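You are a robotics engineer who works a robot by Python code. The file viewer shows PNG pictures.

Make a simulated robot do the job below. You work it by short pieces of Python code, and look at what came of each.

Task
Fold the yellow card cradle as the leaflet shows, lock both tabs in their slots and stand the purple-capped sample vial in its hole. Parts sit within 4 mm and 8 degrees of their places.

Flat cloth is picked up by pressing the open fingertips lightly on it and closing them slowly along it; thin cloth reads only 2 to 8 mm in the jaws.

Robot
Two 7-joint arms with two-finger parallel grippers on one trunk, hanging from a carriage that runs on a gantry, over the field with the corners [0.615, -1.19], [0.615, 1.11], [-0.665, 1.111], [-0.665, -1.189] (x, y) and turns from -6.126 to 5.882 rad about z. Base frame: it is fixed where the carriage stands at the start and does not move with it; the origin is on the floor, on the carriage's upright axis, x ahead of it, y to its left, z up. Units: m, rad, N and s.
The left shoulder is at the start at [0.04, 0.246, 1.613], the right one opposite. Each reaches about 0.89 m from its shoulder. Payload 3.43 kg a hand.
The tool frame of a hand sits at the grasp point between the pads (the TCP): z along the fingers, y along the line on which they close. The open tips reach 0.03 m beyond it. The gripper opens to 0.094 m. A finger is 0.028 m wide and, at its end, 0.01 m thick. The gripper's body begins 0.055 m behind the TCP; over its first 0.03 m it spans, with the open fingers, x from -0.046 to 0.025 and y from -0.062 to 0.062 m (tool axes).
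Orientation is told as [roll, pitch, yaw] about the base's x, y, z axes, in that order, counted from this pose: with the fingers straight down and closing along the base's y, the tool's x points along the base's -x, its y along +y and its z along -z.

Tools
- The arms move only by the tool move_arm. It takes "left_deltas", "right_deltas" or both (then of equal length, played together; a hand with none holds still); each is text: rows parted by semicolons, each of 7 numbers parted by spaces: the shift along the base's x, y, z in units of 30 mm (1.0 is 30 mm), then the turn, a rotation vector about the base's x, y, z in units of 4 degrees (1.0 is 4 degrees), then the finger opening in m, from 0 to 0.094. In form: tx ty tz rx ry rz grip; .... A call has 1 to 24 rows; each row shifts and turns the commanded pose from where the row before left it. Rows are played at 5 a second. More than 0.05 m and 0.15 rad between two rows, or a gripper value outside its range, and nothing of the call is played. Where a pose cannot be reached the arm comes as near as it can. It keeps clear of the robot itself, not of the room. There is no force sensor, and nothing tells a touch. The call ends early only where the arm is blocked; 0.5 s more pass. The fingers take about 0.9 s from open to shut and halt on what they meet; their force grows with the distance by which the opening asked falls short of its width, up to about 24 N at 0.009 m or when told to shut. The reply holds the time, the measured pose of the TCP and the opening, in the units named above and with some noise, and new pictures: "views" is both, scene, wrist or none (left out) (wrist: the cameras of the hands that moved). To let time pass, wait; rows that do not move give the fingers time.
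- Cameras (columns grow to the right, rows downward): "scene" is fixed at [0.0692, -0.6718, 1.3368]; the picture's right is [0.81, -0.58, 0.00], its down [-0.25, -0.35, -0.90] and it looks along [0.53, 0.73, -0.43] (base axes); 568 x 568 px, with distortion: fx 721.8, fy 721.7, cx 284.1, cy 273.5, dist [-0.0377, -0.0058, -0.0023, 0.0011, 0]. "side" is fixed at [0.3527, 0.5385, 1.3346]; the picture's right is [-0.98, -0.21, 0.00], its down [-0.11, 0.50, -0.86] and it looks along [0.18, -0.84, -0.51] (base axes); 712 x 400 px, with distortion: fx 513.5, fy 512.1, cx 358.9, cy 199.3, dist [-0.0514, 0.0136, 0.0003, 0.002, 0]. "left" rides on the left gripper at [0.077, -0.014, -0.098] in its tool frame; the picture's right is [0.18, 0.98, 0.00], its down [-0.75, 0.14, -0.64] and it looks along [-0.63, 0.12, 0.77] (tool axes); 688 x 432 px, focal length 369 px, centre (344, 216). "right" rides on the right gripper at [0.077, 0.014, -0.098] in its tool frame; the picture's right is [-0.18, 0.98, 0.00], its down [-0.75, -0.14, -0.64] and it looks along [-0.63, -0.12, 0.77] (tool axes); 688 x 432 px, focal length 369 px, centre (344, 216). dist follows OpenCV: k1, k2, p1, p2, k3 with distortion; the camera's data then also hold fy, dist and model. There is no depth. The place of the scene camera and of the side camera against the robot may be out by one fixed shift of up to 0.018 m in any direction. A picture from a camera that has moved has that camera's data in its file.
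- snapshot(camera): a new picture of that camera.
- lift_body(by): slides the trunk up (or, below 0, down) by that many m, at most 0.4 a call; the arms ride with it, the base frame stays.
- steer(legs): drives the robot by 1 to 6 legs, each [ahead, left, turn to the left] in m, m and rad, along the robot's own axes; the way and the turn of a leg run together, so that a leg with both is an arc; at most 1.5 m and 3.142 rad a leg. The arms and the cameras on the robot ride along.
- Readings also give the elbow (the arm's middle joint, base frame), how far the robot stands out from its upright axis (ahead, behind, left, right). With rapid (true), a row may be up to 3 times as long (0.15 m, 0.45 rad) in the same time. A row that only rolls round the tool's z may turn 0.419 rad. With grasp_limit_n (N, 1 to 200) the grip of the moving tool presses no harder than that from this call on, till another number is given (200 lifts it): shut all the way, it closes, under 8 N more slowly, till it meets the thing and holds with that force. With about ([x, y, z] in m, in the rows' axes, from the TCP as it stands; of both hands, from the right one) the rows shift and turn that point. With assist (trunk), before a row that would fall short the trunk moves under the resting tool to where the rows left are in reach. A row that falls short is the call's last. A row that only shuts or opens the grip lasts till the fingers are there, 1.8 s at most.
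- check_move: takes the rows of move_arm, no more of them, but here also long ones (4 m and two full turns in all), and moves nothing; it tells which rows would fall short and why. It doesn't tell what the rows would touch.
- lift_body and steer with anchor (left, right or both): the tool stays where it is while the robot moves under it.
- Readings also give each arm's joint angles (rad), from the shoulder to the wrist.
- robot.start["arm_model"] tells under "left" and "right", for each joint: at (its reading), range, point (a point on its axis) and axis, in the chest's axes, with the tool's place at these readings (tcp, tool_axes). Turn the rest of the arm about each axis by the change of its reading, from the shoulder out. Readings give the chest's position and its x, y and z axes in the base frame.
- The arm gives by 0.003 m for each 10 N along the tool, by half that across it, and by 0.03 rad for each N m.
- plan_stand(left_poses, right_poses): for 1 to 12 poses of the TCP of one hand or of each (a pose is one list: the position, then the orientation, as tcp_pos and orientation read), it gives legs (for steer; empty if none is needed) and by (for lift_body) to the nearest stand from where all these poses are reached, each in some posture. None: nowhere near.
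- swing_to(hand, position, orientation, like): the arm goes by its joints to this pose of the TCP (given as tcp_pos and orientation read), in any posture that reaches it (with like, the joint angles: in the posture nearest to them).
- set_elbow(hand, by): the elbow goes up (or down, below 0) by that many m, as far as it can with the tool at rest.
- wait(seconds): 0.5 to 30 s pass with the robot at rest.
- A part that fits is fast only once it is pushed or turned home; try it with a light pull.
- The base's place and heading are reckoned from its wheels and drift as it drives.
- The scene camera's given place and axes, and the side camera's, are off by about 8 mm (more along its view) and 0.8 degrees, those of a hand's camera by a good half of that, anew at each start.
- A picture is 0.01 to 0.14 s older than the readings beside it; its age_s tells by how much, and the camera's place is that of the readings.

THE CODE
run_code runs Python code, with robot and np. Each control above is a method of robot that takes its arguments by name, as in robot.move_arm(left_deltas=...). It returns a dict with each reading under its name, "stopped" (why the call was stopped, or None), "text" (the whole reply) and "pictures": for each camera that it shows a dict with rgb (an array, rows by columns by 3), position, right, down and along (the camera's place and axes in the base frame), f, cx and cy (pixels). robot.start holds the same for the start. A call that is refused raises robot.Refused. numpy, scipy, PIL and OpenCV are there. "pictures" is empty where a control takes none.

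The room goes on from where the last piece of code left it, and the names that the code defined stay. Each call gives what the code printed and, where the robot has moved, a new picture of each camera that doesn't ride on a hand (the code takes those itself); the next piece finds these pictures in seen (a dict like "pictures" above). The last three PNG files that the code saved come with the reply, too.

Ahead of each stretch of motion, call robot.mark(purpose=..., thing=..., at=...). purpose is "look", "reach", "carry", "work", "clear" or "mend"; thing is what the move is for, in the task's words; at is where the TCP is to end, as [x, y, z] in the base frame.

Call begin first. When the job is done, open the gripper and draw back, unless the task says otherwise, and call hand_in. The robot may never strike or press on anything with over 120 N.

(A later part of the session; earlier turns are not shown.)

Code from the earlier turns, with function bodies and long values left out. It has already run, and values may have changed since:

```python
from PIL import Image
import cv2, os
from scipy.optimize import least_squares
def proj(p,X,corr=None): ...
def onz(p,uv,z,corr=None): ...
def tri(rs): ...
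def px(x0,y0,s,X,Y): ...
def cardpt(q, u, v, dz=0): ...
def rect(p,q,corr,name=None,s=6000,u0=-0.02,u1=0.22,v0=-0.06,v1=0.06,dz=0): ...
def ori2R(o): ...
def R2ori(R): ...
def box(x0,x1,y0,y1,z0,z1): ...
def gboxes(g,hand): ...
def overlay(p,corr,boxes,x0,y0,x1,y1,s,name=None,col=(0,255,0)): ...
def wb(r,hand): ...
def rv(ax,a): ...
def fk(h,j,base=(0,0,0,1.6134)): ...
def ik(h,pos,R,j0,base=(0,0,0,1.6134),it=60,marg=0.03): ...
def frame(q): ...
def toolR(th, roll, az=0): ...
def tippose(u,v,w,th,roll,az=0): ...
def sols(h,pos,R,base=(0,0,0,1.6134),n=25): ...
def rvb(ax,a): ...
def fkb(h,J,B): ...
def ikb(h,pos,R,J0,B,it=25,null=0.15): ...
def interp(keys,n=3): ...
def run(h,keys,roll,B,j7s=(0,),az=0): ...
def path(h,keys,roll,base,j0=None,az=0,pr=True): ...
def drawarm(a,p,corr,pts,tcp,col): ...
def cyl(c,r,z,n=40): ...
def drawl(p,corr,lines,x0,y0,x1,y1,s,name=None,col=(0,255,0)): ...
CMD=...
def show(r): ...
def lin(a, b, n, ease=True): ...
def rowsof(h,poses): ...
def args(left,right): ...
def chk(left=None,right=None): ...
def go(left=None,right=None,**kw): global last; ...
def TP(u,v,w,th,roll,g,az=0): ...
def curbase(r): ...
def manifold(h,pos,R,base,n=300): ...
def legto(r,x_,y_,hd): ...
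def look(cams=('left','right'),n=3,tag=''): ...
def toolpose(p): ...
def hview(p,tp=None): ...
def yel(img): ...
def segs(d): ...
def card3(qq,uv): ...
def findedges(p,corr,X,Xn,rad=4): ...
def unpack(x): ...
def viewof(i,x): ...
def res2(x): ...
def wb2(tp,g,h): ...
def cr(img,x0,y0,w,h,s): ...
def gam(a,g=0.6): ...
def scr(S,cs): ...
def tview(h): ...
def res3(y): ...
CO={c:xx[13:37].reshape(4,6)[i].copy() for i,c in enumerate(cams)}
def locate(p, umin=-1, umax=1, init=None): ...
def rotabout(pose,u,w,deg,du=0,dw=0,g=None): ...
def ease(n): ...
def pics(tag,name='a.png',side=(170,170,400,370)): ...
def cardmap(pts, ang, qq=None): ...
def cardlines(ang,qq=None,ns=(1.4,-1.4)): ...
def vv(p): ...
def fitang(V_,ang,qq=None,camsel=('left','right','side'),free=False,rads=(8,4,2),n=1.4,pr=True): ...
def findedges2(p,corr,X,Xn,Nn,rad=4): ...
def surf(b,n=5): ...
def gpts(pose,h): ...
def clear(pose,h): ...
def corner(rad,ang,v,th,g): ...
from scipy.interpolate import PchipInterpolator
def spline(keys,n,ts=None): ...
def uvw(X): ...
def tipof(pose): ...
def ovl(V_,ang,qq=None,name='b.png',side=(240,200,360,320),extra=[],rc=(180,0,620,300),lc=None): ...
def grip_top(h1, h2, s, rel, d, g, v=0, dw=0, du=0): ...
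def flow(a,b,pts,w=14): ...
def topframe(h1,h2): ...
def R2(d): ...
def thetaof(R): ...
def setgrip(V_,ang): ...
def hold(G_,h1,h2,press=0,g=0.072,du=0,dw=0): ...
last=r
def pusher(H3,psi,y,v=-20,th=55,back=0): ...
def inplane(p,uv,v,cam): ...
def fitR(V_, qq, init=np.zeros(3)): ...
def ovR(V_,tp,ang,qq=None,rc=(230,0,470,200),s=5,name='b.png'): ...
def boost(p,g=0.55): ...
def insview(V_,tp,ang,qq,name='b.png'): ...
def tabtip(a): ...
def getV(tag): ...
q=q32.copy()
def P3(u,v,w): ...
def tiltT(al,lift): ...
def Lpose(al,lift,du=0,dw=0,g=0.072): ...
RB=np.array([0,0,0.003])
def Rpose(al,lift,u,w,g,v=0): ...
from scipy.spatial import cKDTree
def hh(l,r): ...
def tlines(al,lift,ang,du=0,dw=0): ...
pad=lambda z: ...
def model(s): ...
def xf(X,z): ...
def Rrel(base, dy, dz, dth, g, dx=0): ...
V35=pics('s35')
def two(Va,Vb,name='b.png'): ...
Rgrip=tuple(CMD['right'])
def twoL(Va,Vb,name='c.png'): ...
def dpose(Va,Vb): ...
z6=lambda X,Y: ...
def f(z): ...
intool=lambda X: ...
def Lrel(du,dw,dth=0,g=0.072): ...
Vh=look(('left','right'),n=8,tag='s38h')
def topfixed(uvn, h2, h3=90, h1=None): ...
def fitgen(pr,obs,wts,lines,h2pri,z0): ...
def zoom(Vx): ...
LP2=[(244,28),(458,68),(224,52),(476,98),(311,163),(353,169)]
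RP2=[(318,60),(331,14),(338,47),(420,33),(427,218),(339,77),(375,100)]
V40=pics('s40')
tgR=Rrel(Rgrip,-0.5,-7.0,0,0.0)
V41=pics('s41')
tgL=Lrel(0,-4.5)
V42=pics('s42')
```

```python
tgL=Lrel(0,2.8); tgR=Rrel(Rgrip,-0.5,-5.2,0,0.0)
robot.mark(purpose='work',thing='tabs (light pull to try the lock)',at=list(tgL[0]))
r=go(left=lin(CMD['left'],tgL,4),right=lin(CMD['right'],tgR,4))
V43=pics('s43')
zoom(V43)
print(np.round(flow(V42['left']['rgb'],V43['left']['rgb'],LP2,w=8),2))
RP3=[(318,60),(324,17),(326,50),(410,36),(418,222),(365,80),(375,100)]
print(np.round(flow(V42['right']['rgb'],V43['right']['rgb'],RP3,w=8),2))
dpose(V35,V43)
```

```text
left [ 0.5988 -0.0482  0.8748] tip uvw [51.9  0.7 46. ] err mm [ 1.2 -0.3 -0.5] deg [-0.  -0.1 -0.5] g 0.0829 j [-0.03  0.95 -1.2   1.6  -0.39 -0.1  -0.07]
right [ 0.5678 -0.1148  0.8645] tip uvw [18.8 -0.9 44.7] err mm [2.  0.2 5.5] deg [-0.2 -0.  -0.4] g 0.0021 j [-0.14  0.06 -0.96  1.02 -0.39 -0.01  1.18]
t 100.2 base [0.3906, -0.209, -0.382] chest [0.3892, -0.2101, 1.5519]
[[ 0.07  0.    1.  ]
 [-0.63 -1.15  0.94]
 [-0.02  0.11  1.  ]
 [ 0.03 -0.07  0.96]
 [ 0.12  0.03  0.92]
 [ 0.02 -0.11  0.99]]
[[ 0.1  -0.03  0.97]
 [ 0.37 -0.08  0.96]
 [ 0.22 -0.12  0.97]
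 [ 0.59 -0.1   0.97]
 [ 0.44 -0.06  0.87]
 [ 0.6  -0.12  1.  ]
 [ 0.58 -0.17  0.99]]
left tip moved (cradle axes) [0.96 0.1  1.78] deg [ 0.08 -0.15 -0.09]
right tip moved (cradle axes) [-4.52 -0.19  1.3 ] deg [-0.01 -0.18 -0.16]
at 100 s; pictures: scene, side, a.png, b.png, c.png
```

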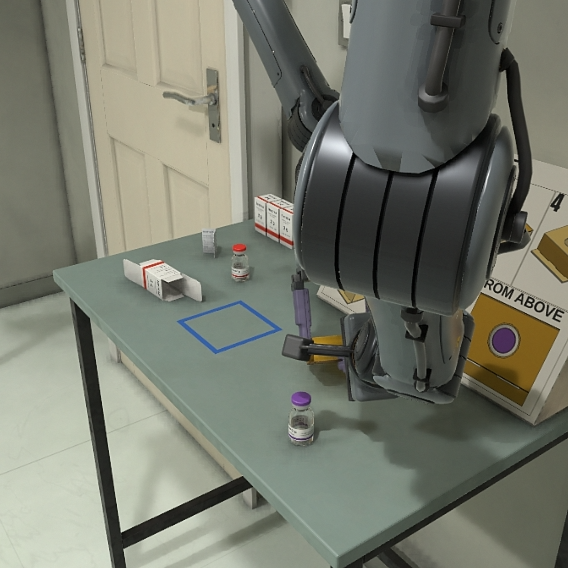

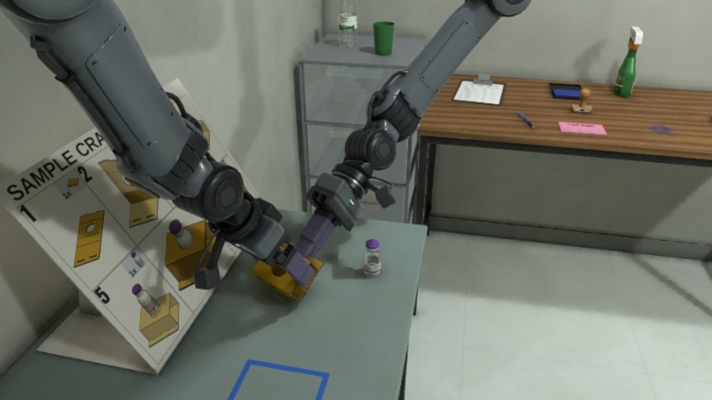

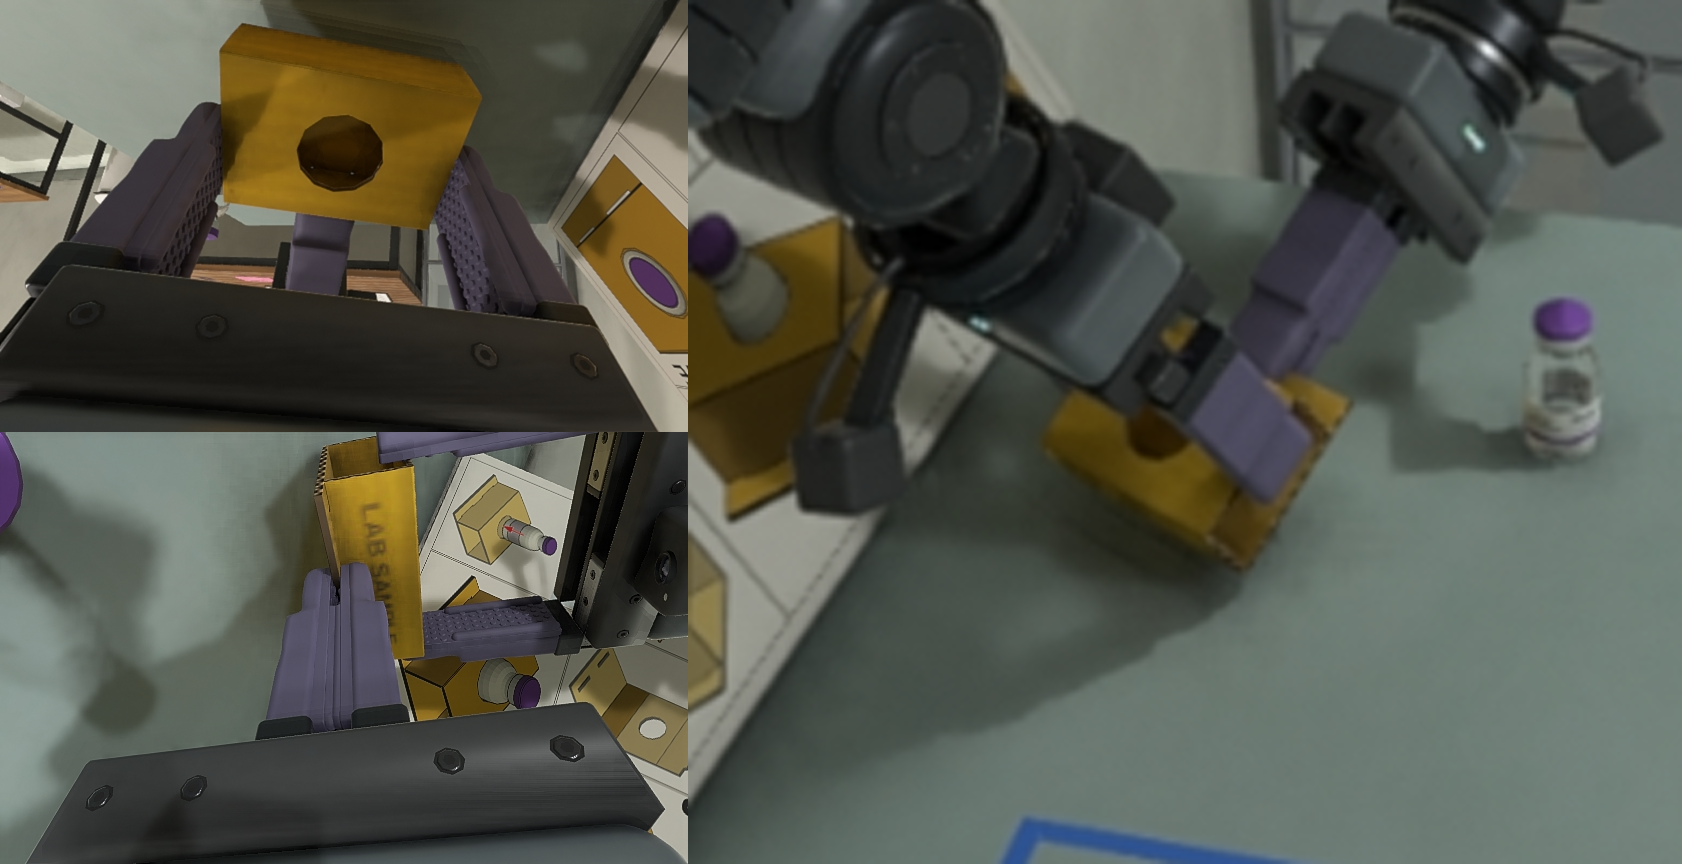

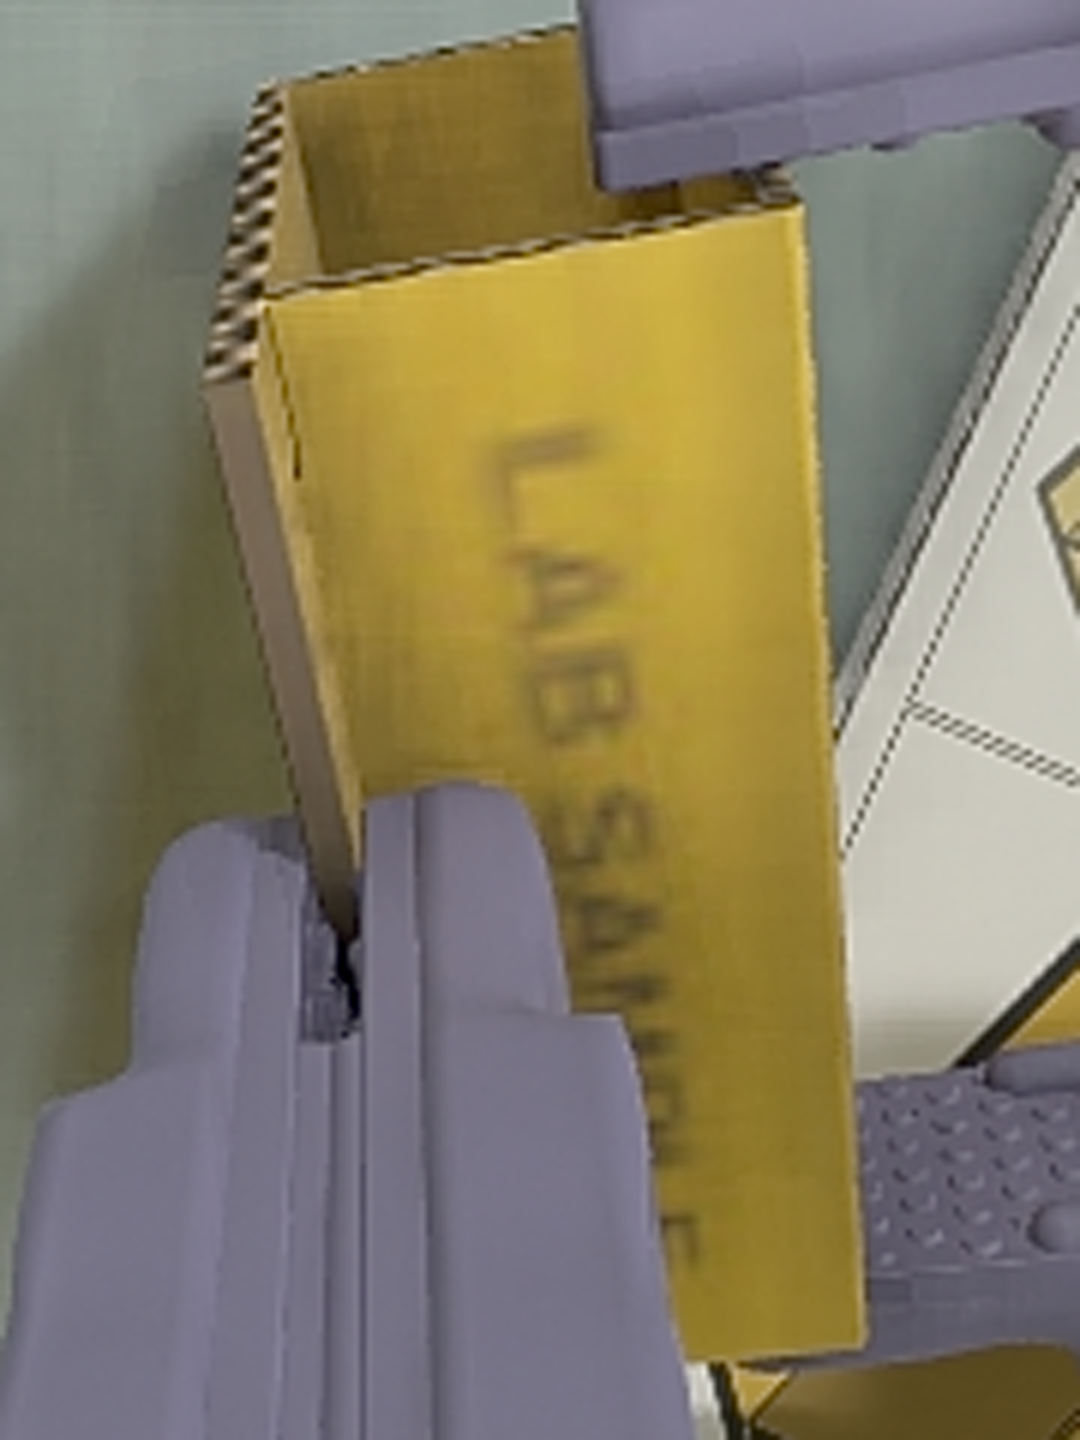

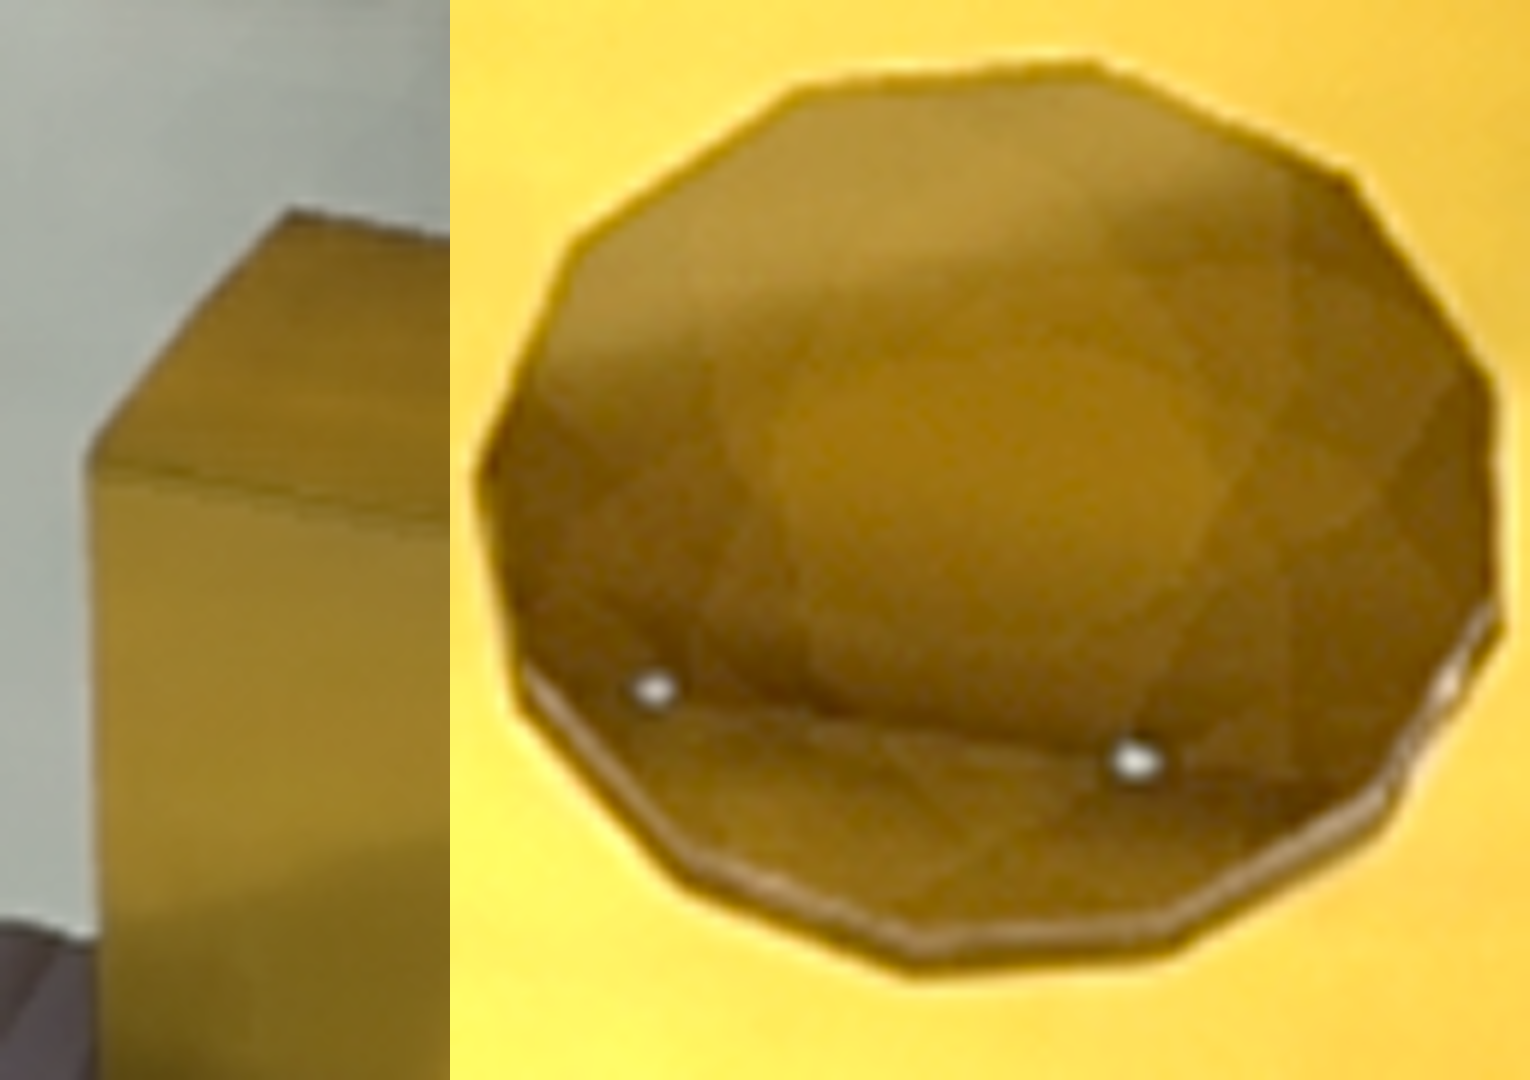

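```python
def capc(p,box_):
    x0,y0,x1,y1=box_;a=p['rgb'][y0:y1,x0:x1].astype(float);m=((a[...,2]-a[...,1])>30)&((a[...,0]-a[...,1])>12)
    yy,xx=np.nonzero(m);return np.array([xx.mean()+x0,yy.mean()+y0]),m.sum()
Sc=look(('scene','side'),n=4,tag='vial')
cs,n1=capc(Sc['scene'],(280,385,325,415));cd,n2=capc(Sc['side'],(360,232,385,255));print(cs,n1,cd,n2)
Xc=least_squares(lambda X:np.r_[proj(Sc['scene'],X[None],CO['scene'])[0]-cs,proj(Sc['side'],X[None],CO['side'])[0]-cd],[0.47,-0.139,0.857]);print(Xc.x,Xc.fun,uvw(Xc.x))
A=np.hstack([cv2.resize(gam(Sc['scene']['rgb'][380:455,275:330],0.8),None,fx=12,fy=12,interpolation=cv2.INTER_CUBIC),cv2.resize(gam(Sc['side']['rgb'][234:284,355:392],0.8),None,fx=18,fy=18,interpolation=cv2.INTER_CUBIC)])
Image.fromarray(A).save('b.png')
```

```text
[300.0645 398.47  ] 217 [372.5422 243.5422] 83
[ 0.4689 -0.1379  0.8576] [ 0.0711 -0.0517  0.0989  0.0766] [-70.215   78.0585  54.5608]
at 100 s; pictures: b.png
```

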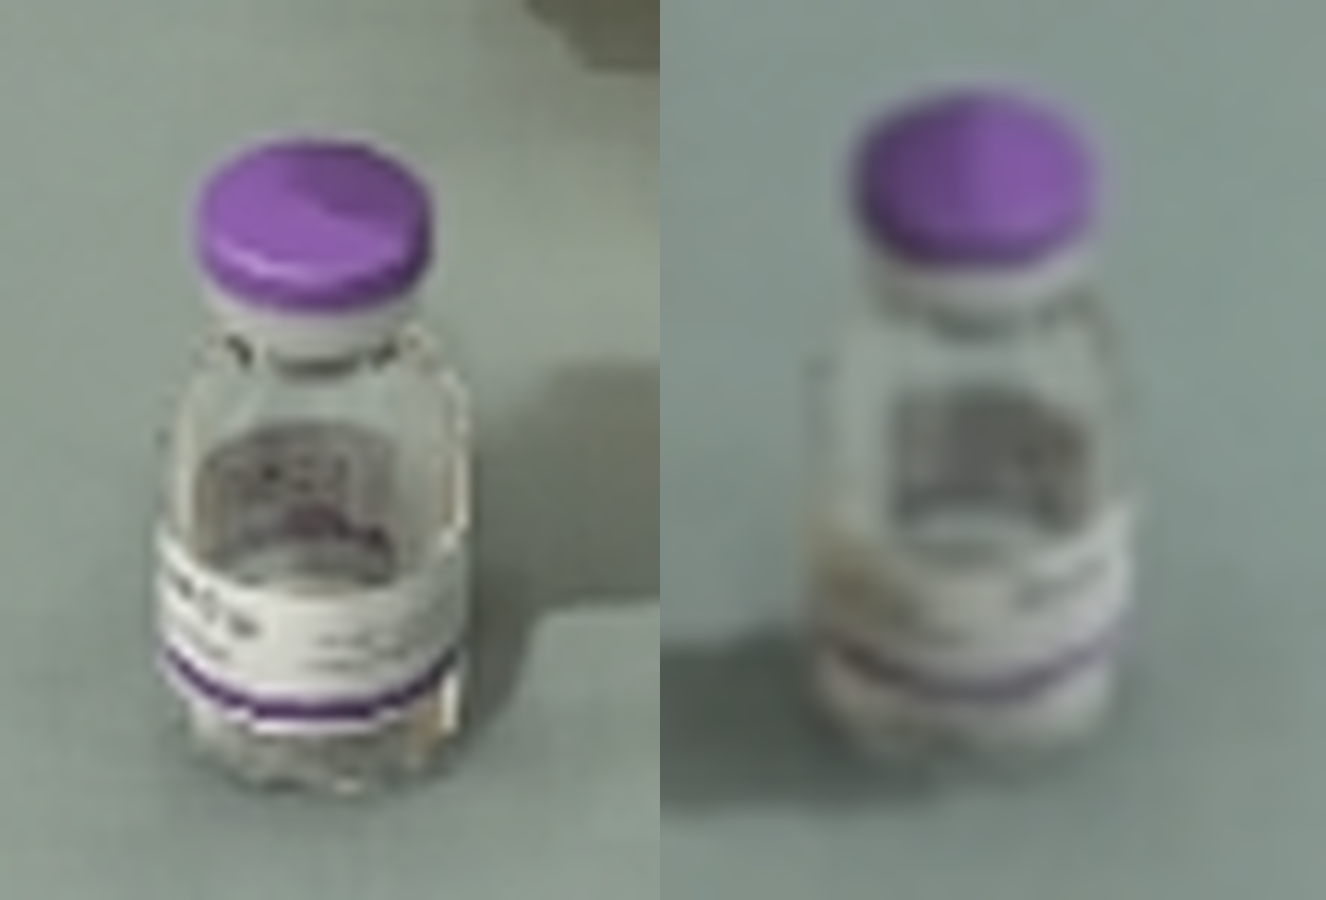

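```python
t0=tipof(CMD['right']);th0=thetaof(CMD['right'][1]);print(t0,th0)
keys=[[t0[0],t0[1],t0[2],th0,0.012],[t0[0]-19,t0[1]+1,t0[2]+13,th0-2,0.016],[-42,35,82,28,0.036],[-70.2,78.1,72,0,0.050]]
n=14
K=spline(keys,n,[0,0.24,0.6,1.0])
# ease the end
tt=np.r_[0.06,0.15,0.25,0.35,0.45,0.55,0.64,0.73,0.81,0.88,0.93,0.97,0.99,1.0]
K=PchipInterpolator([0,0.24,0.6,1.0],np.array(keys))(tt)
Rp=[(CMD['right'][0],CMD['right'][1],0.012)]+[TP(k[0],k[1],k[2],k[3],-90,k[4]) for k in K]
Lc=tuple(CMD['left'])
sL=np.r_[0,0,ease(10),1,1]
als=35*(1-sL); lf=4*(1-sL**2)+0.2*sL**2
Lp=[Lc]+[Lpose(a_,l_,dw=2.8*(1-min(1,3*s__))) for a_,l_,s__ in zip(als,lf,sL)]
chk(Lp,Rp)
gr=np.array([(u_,v_,n_) for u_ in np.linspace(0,188,95) for v_ in np.linspace(-42,42,15) for n_ in(-1.4,1.4)])
Cq=cardmap(gr,[91,89.5,90],q)-0.0055*frame(q)[0]
for l,r_,a_,l_ in zip(Lp[1:],Rp[1:],als,lf):
    Rm_,tm_=tiltT(a_,l_);d=1000*cKDTree(Cq@Rm_.T+tm_).query(np.vstack(gpts((r_[0]+RB,r_[1],r_[2]),'right')))[0].min()
    print(np.round(tipof(r_)),clear(r_,'right'),'hands',round(hh(l,r_)),'cradle',round(d,1))
```

```text
[17.831   1.     39.2781] 56.300000000000004
every row is in reach
[14.  1. 42.] [ 31.  51. 120. 343.  38.] hands 27 cradle 3.0
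[ 7.  1. 47.] [ 36.  57. 125. 349.  40.] hands 32 cradle 5.6
[-2.  2. 53.] [ 41.  65. 132. 356.  44.] hands 39 cradle 15.2
[-13.   7.  62.] [ 50.  83. 145. 364.  42.] hands 46 cradle 30.4
[-26.  18.  73.] [ 60. 107. 165. 370.  33.] hands 52 cradle 48.5
[-37.  30.  81.] [ 69. 129. 182. 376.  22.] hands 52 cradle 57.7
[-45.  39.  82.] [ 73. 140. 191. 379.  15.] hands 42 cradle 61.0
[-53.  48.  82.] [ 75. 149. 198. 382.  14.] hands 33 cradle 62.9
[-59.  57.  81.] [ 76. 155. 205. 385.  16.] hands 28 cradle 64.0
[-63.  64.  79.] [ 77. 158. 210. 387.  17.] hands 23 cradle 64.7
[-67.  70.  76.] [ 76. 160. 213. 387.  17.] hands 23 cradle 65.4
[-69.  75.  74.] [ 76. 160. 215. 387.  18.] hands 18 cradle 65.8
[-70.  77.  73.] [ 75. 160. 216. 387.  18.] hands 16 cradle 65.4
[-70.  78.  72.] [ 75. 160. 216. 387.  17.] hands 16 cradle 65.3
at 100 s; pictures: scene, side
```

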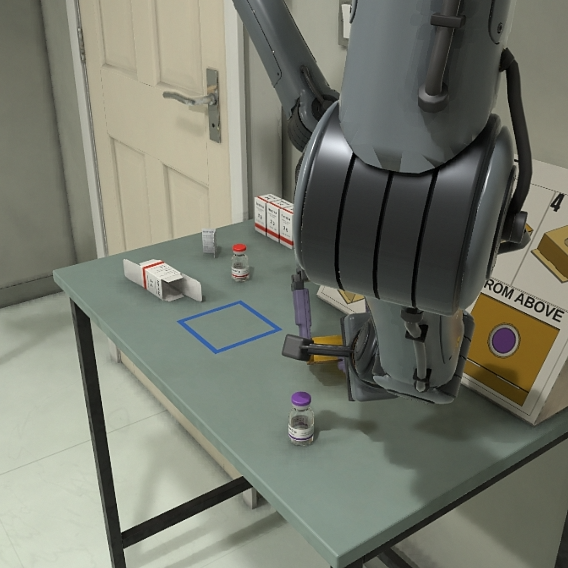

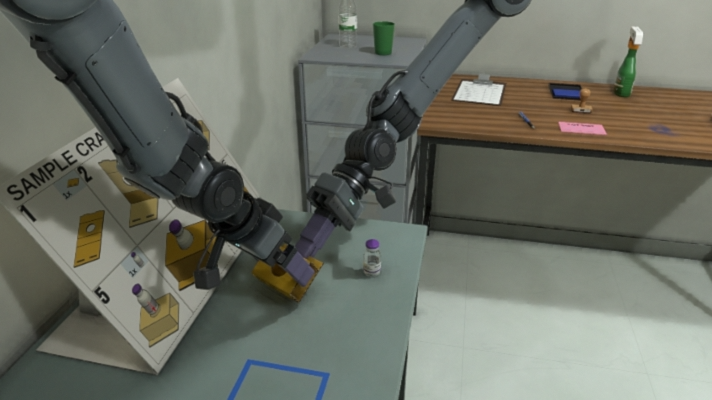

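```python
keys=[[t0[0],t0[1],t0[2],th0,0.012],[t0[0]-19,t0[1]+1,t0[2]+14,th0-2,0.016],[-44,33,88,33,0.034],[-70.2,76,84,14,0.050]]
tt=np.r_[0.07,0.17,0.28,0.39,0.50,0.60,0.70,0.79,0.87,0.93,0.975,1.0]
K=PchipInterpolator([0,0.26,0.64,1.0],np.array(keys))(tt)
Rp=[(CMD['right'][0],CMD['right'][1],0.012)]+[TP(k[0],k[1],k[2],k[3],-90,k[4]) for k in K]
sL=np.r_[0,0,ease(10)]
als=35*(1-sL); lf=4*(1-sL**2)+0.2*sL**2
Lp=[Lc]+[Lpose(a_,l_,dw=2.8*(1-min(1,3*s__))) for a_,l_,s__ in zip(als,lf,sL)]
ok=True
for l,r_,a_,l_ in zip(Lp[1:],Rp[1:],als,lf):
    c_=clear(r_,'right');h_=hh(l,r_);ok&=(c_.min()>15 and h_>24)
    print(np.round(tipof(r_)),c_,round(h_))
c=chk(Lp,Rp)
if ok and 'every row' in c['text']:
    robot.mark(purpose='carry',thing='yellow card cradle (set it flat on the table; other hand toward the vial)',at=list(Lp[-1][0]))
    r=go(Lp,Rp)
    V44=pics('s44')
    a44,q44=fitang(V44,np.array([91,89.5,90.]),q+np.r_[-0.0055*frame(q)[0][:2],0,0],free=True,rads=(6,3,2),camsel=('left','side'))
    print(uvw([q44[0],q44[1],q44[3]]))
```

```text
[14.  1. 42.] [ 32.  51. 120. 343.  38.] 27
[ 6.  1. 48.] [ 36.  58. 125. 349.  40.] 33
[-3.  2. 55.] [ 43.  67. 133. 357.  44.] 41
[-15.   8.  66.] [ 54.  87. 149. 366.  42.] 50
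[-29.  18.  80.] [ 67. 112. 170. 374.  35.] 57
[-40.  29.  87.] [ 75. 130. 186. 381.  25.] 55
[-49.  39.  88.] [ 77. 140. 196. 385.  18.] 47
[-56.  49.  88.] [ 78. 146. 205. 388.  18.] 39
[-62.  59.  87.] [ 78. 152. 213. 391.  19.] 34
[-66.  67.  86.] [ 79. 155. 219. 392.  21.] 34
[-69.  73.  85.] [ 78. 156. 223. 393.  22.] 35
[-70.  76.  84.] [ 78. 157. 225. 393.  22.] 31
every row is in reach
left [ 0.5827 -0.0842  0.8545] tip uvw [29.9 -0.6 21.5] err mm [ 2.7 -0.2  0.6] deg [ 0.   0.3 -0.3] g 0.0829 j [ 0.02  0.7  -1.3   1.64 -0.35 -1.   -0.  ]
right [ 0.4681 -0.1444  0.9183] tip uvw [-69.   75.9  86.1] err mm [0.5 0.9 2.1] deg [ 0.1 -0.2  0. ] g 0.0497 j [-0.26  0.2  -1.32  1.58  0.32 -1.05  1.06]
t 103.9 base [0.3906, -0.209, -0.382] chest [0.3892, -0.21, 1.5521]
angles [93.9 87.8 85.5] base shift [ 1.08  0.9  -0.08] n {'left': 57, 'side': 61} cost 26.2 sd [0.6 0.6 1. ]
[-4.2217 -0.5732  0.    ]
at 104 s; pictures: scene, side, a.png
```

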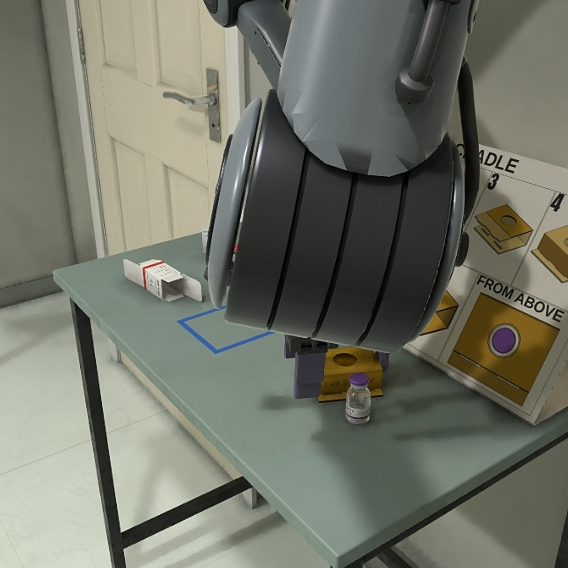

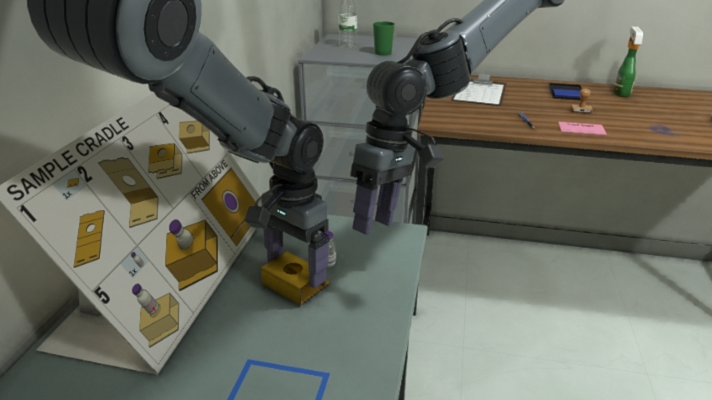

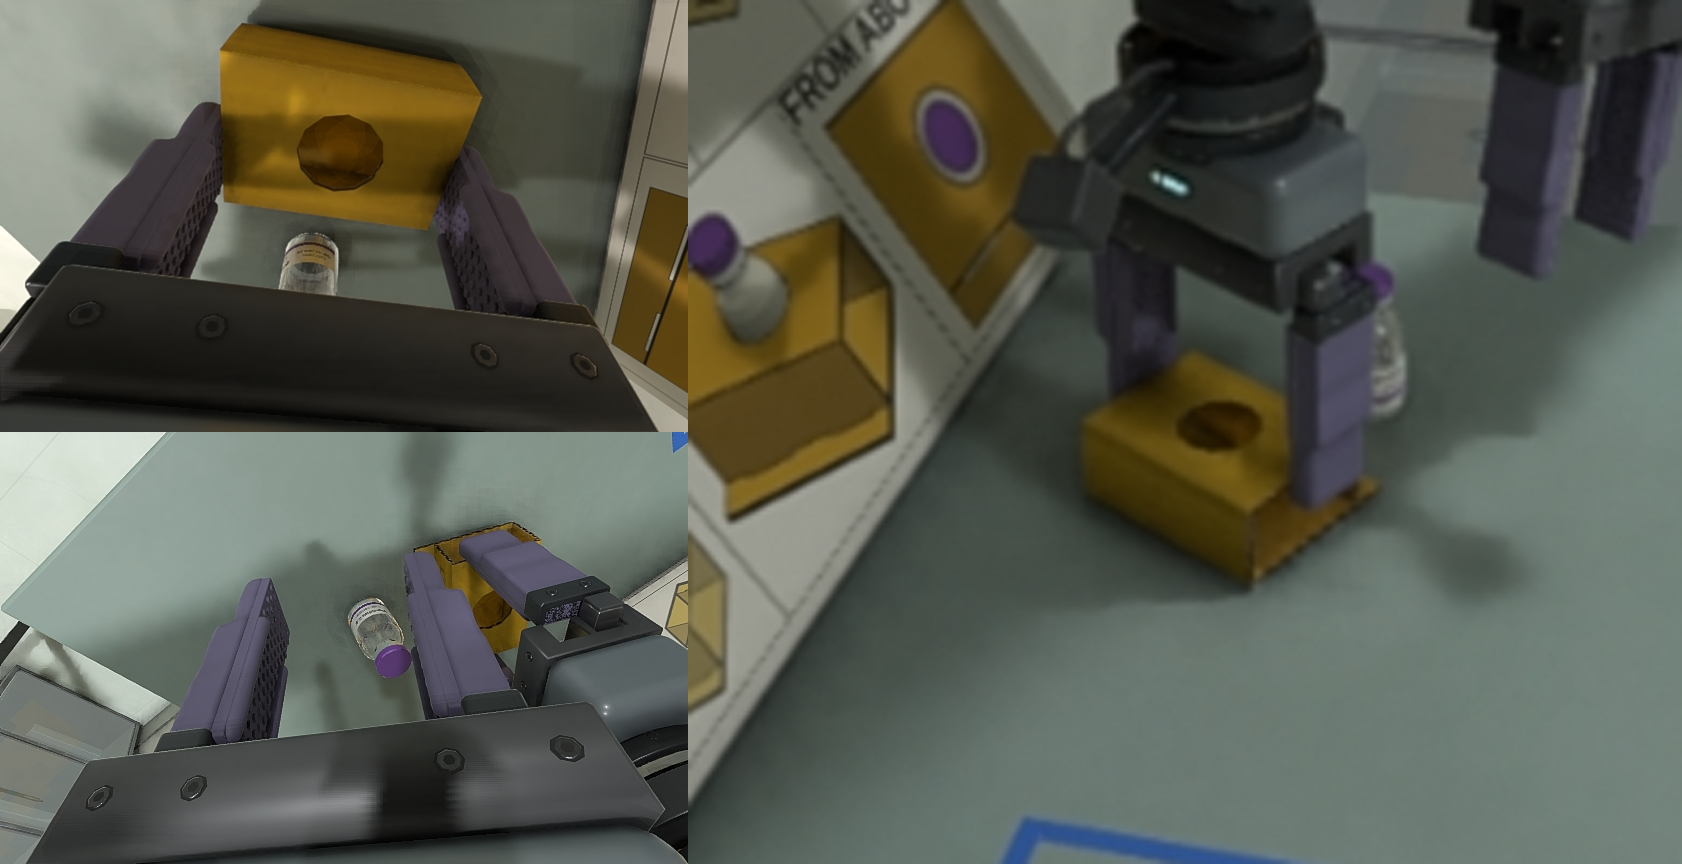

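```python
import time
def capc(p,box_):
    x0,y0,x1,y1=box_;a=p['rgb'][y0:y1,x0:x1].astype(float);m=(((a[...,2]-a[...,1])>30)&((a[...,0]-a[...,1])>14)).astype(np.uint8)
    n_,lab,st,cen=cv2.connectedComponentsWithStats(m);i=1+np.argmax(st[1:,4]);return cen[i]+[x0,y0],st[i,4]
S1=look(('scene','side','right','left'),n=3,tag='vial2')
time.sleep(1.0)
S2=look(('scene','side','right','left'),n=3,tag='vial3')
for S_ in (V44,S1,S2): print(capc(S_['right'],(370,205,415,255)), capc(S_['scene'],(345,368,375,392)) if 'scene' in S_ else None)
cs,_=capc(S2['scene'],(345,368,375,392));cr_,_=capc(S2['right'],(370,205,415,255));prr=vv(S2['right'])
Xn=least_squares(lambda X:np.r_[proj(S2['scene'],X[None],CO['scene'])[0]-cs,proj(prr,X[None],CO['right'])[0]-cr_,(X[2]-0.858)*1000],[0.53,-0.17,0.857]);print(Xn.x,Xn.fun,uvw(Xn.x))
A=np.hstack([cv2.resize(gam(S2['scene']['rgb'][330:440,290:400],0.8),None,fx=8,fy=8,interpolation=cv2.INTER_CUBIC),cv2.resize(gam(S2['right']['rgb'][150:260,325:435],0.8),None,fx=8,fy=8,interpolation=cv2.INTER_CUBIC)])
Image.fromarray(A).save('b.png')
print(last['text'][:1500])
```

```text
(array([391.8718, 228.9335]), np.int32(827)) None
(array([391.3442, 228.9824]), np.int32(796)) (array([358.2635, 379.1622]), np.int32(148))
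(array([391.5149, 228.9504]), np.int32(806)) (array([358.3733, 379.0867]), np.int32(150))
[ 0.5477 -0.1465  0.8577] [-0.2678 -0.1951 -0.0411  0.172  -0.2809] [-43.3953   3.4928  54.6414]
t: 103.9
left_tcp_pos: [0.5827, -0.0842, 0.8545]
left_orientation: [-0.005, 0.066, -2.03]
left_grip_width: 0.0829
left_joint angles: [0.023, 0.698, -1.295, 1.637, -0.346, -1.0, -0.005]
left_elbow: [0.6036, 0.1805, 1.273]
right_tcp_pos: [0.4681, -0.1444, 0.9183]
right_orientation: [0.248, -0.002, -0.453]
right_grip_width: 0.0497
right_joint angles: [-0.265, 0.201, -1.316, 1.581, 0.325, -1.052, 1.056]
right_elbow: [0.2446, -0.4552, 1.2248]
left joints allow a turn about the tool's z of: [4.189, -3.665]
right joints allow a turn about the tool's z of: [1.571, -4.014]
trunk travel left (down, up): [-0.706, 0.075]
robot x, y, heading: [0.3906, -0.209, -0.382]
stands out: [0.274, 0.108, 0.519, 0.353]
chest position: [0.3892, -0.21, 1.5521]
chest axes: [[0.9269, -0.3753, 0.0], [0.3753, 0.9269, 0.0002], [0.0, -0.0002, 1.0]]
at 104 s; pictures: b.png
```

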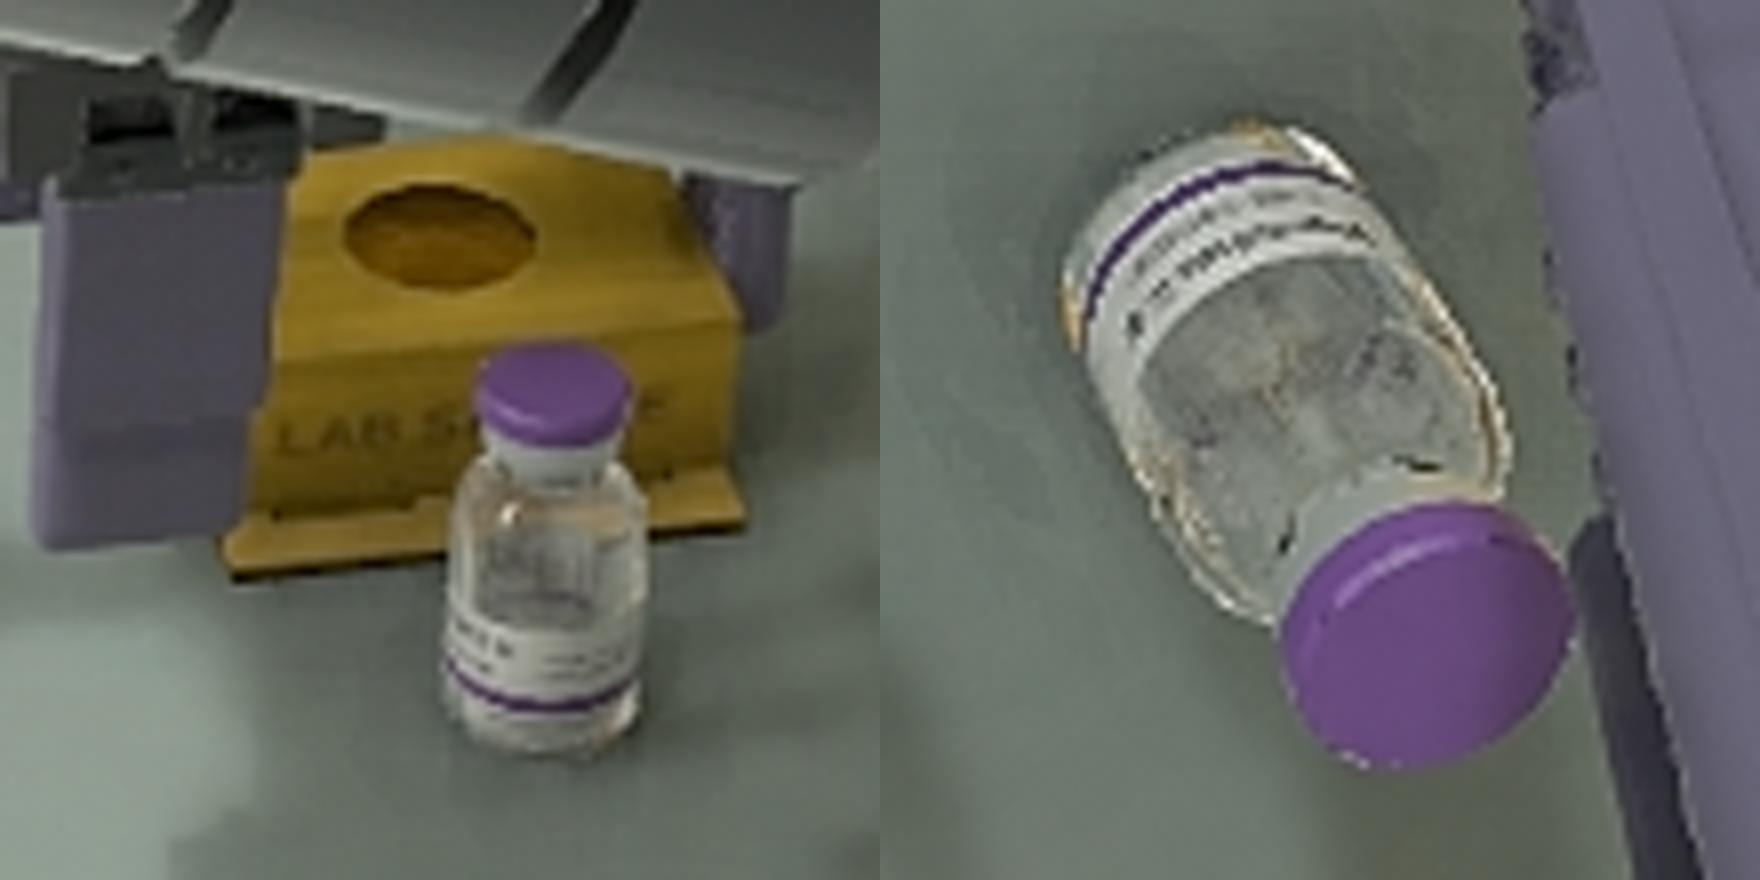

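```python
tl=tipof(CMD['left']);thl=thetaof(CMD['left'][1]);tr=tipof(CMD['right']);thr=thetaof(CMD['right'][1])
vu=uvw(Xn.x)
n=12
tt=ease(n)
KL=PchipInterpolator([0,0.3,1.0],np.array([[tl[0],tl[1],tl[2],thl],[tl[0]+22,tl[1],tl[2]+24,thl-7],[140,0,62,-25]]))(tt)
t2=np.r_[0,0,ease(n-2)]
KR=PchipInterpolator([0,0.7,1.0],np.array([[tr[0],tr[1],tr[2],thr],[vu[0]-8,vu[1]+18,82,5],[vu[0]-0.5,vu[1]+0.5,68,0]]))(t2)
Lp=[(CMD['left'][0],CMD['left'][1],0.094)]+[TP(*k,0,0.094) for k in KL]
Rp=[tuple(CMD['right'])]+[TP(*k,-90,0.048) for k in KR]
Rp[1]=Rp[2]=(CMD['right'][0],CMD['right'][1],0.048)
def dvial(pose,h,c):
    A=np.vstack(gpts(pose,h));return 1000*np.hypot(np.maximum(np.hypot(A[:,0]-c[0],A[:,1]-c[1])-0.015,0),np.maximum(A[:,2]-0.861,0)).min()
ok=True
for l,r_ in zip(Lp,Rp):
    c_=clear(l,'left')[:4];h_=hh(l,r_);d_=dvial(r_,'right',Xn.x);ok&=(c_.min()>15 and h_>24 and d_>10)
    print(np.round(tipof(l)),c_,np.round(tipof(r_)),'hands',round(h_),'vial',round(d_))
c=chk(Lp,Rp)
if ok and 'every row' in c['text']:
    robot.mark(purpose='reach',thing='purple-capped sample vial (left hand lets go of the cradle and draws back)',at=list(Rp[-1][0]))
    r=go(Lp,Rp)
    V45=pics('s45')
    a45,q45=fitang(V45,np.array([91,89.5,90.]),q44,free=True,rads=(6,3,2))
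    print(uvw([q45[0],q45[1],q45[3]]))
    ovl(V45,a45,q45,rc=(380,60,688,300))
```

```text
[29.  2. 21.] [ 23. 107.  68. 268.] [-70.  76.  84.] hands 31 vial 54
[32.  2. 25.] [ 27. 111.  69. 265.] [-70.  76.  84.] hands 37 vial 54
[36.  2. 31.] [ 34. 118.  71. 260.] [-70.  76.  84.] hands 42 vial 54
[42.  2. 38.] [ 41. 126.  72. 252.] [-69.  71.  84.] hands 42 vial 50
[50.  2. 44.] [ 46. 131.  71. 242.] [-66.  64.  84.] hands 47 vial 44
[59.  2. 48.] [ 50. 133.  69. 228.] [-63.  55.  84.] hands 56 vial 38
[71.  2. 52.] [ 53. 135.  66. 212.] [-60.  45.  83.] hands 68 vial 33
[84.  1. 56.] [ 56. 137.  62. 195.] [-57.  35.  83.] hands 79 vial 29
[98.  1. 59.] [ 58. 137.  58. 178.] [-53.  26.  82.] hands 90 vial 27
[111.   1.  60.] [ 59. 136.  53. 161.] [-50.  18.  81.] hands 102 vial 25
[123.   0.  61.] [ 59. 134.  49. 146.] [-47.  12.  76.] hands 114 vial 20
[133.   0.  62.] [ 59. 133.  45. 135.] [-45.   7.  71.] hands 123 vial 16
[140.   0.  62.] [ 59. 131.  42. 127.] [-44.   4.  68.] hands 130 vial 13
every row is in reach
left [0.6399 0.029  0.8929] tip uvw [142.1  -2.5  62.6] err mm [3.2 0.7 0.6] deg [-0.   0.  -0.3] g 0.0939 j [-0.03  1.11 -1.17  1.63 -0.41 -0.08 -0.06]
right [ 0.5472 -0.1475  0.9046] tip uvw [-44.7   3.4  71.5] err mm [ 0.2 -0.8  3.5] deg [-0.3  0.1 -0. ] g 0.048 j [-0.09 -0.04 -1.31  1.3   0.36 -1.3   1.03]
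t 107.4 base [0.3906, -0.209, -0.382] chest [0.3892, -0.2101, 1.5521]
angles [90.9 90.7 84.6] base shift [-0.78 -0.01 -0.3 ] n {'left': 78, 'right': 74, 'side': 93} cost 50.1 sd [0.4 0.6 2.6]
[-4.5737  0.1219  0.    ]
at 107 s; pictures: scene, side, a.png, b.png
```

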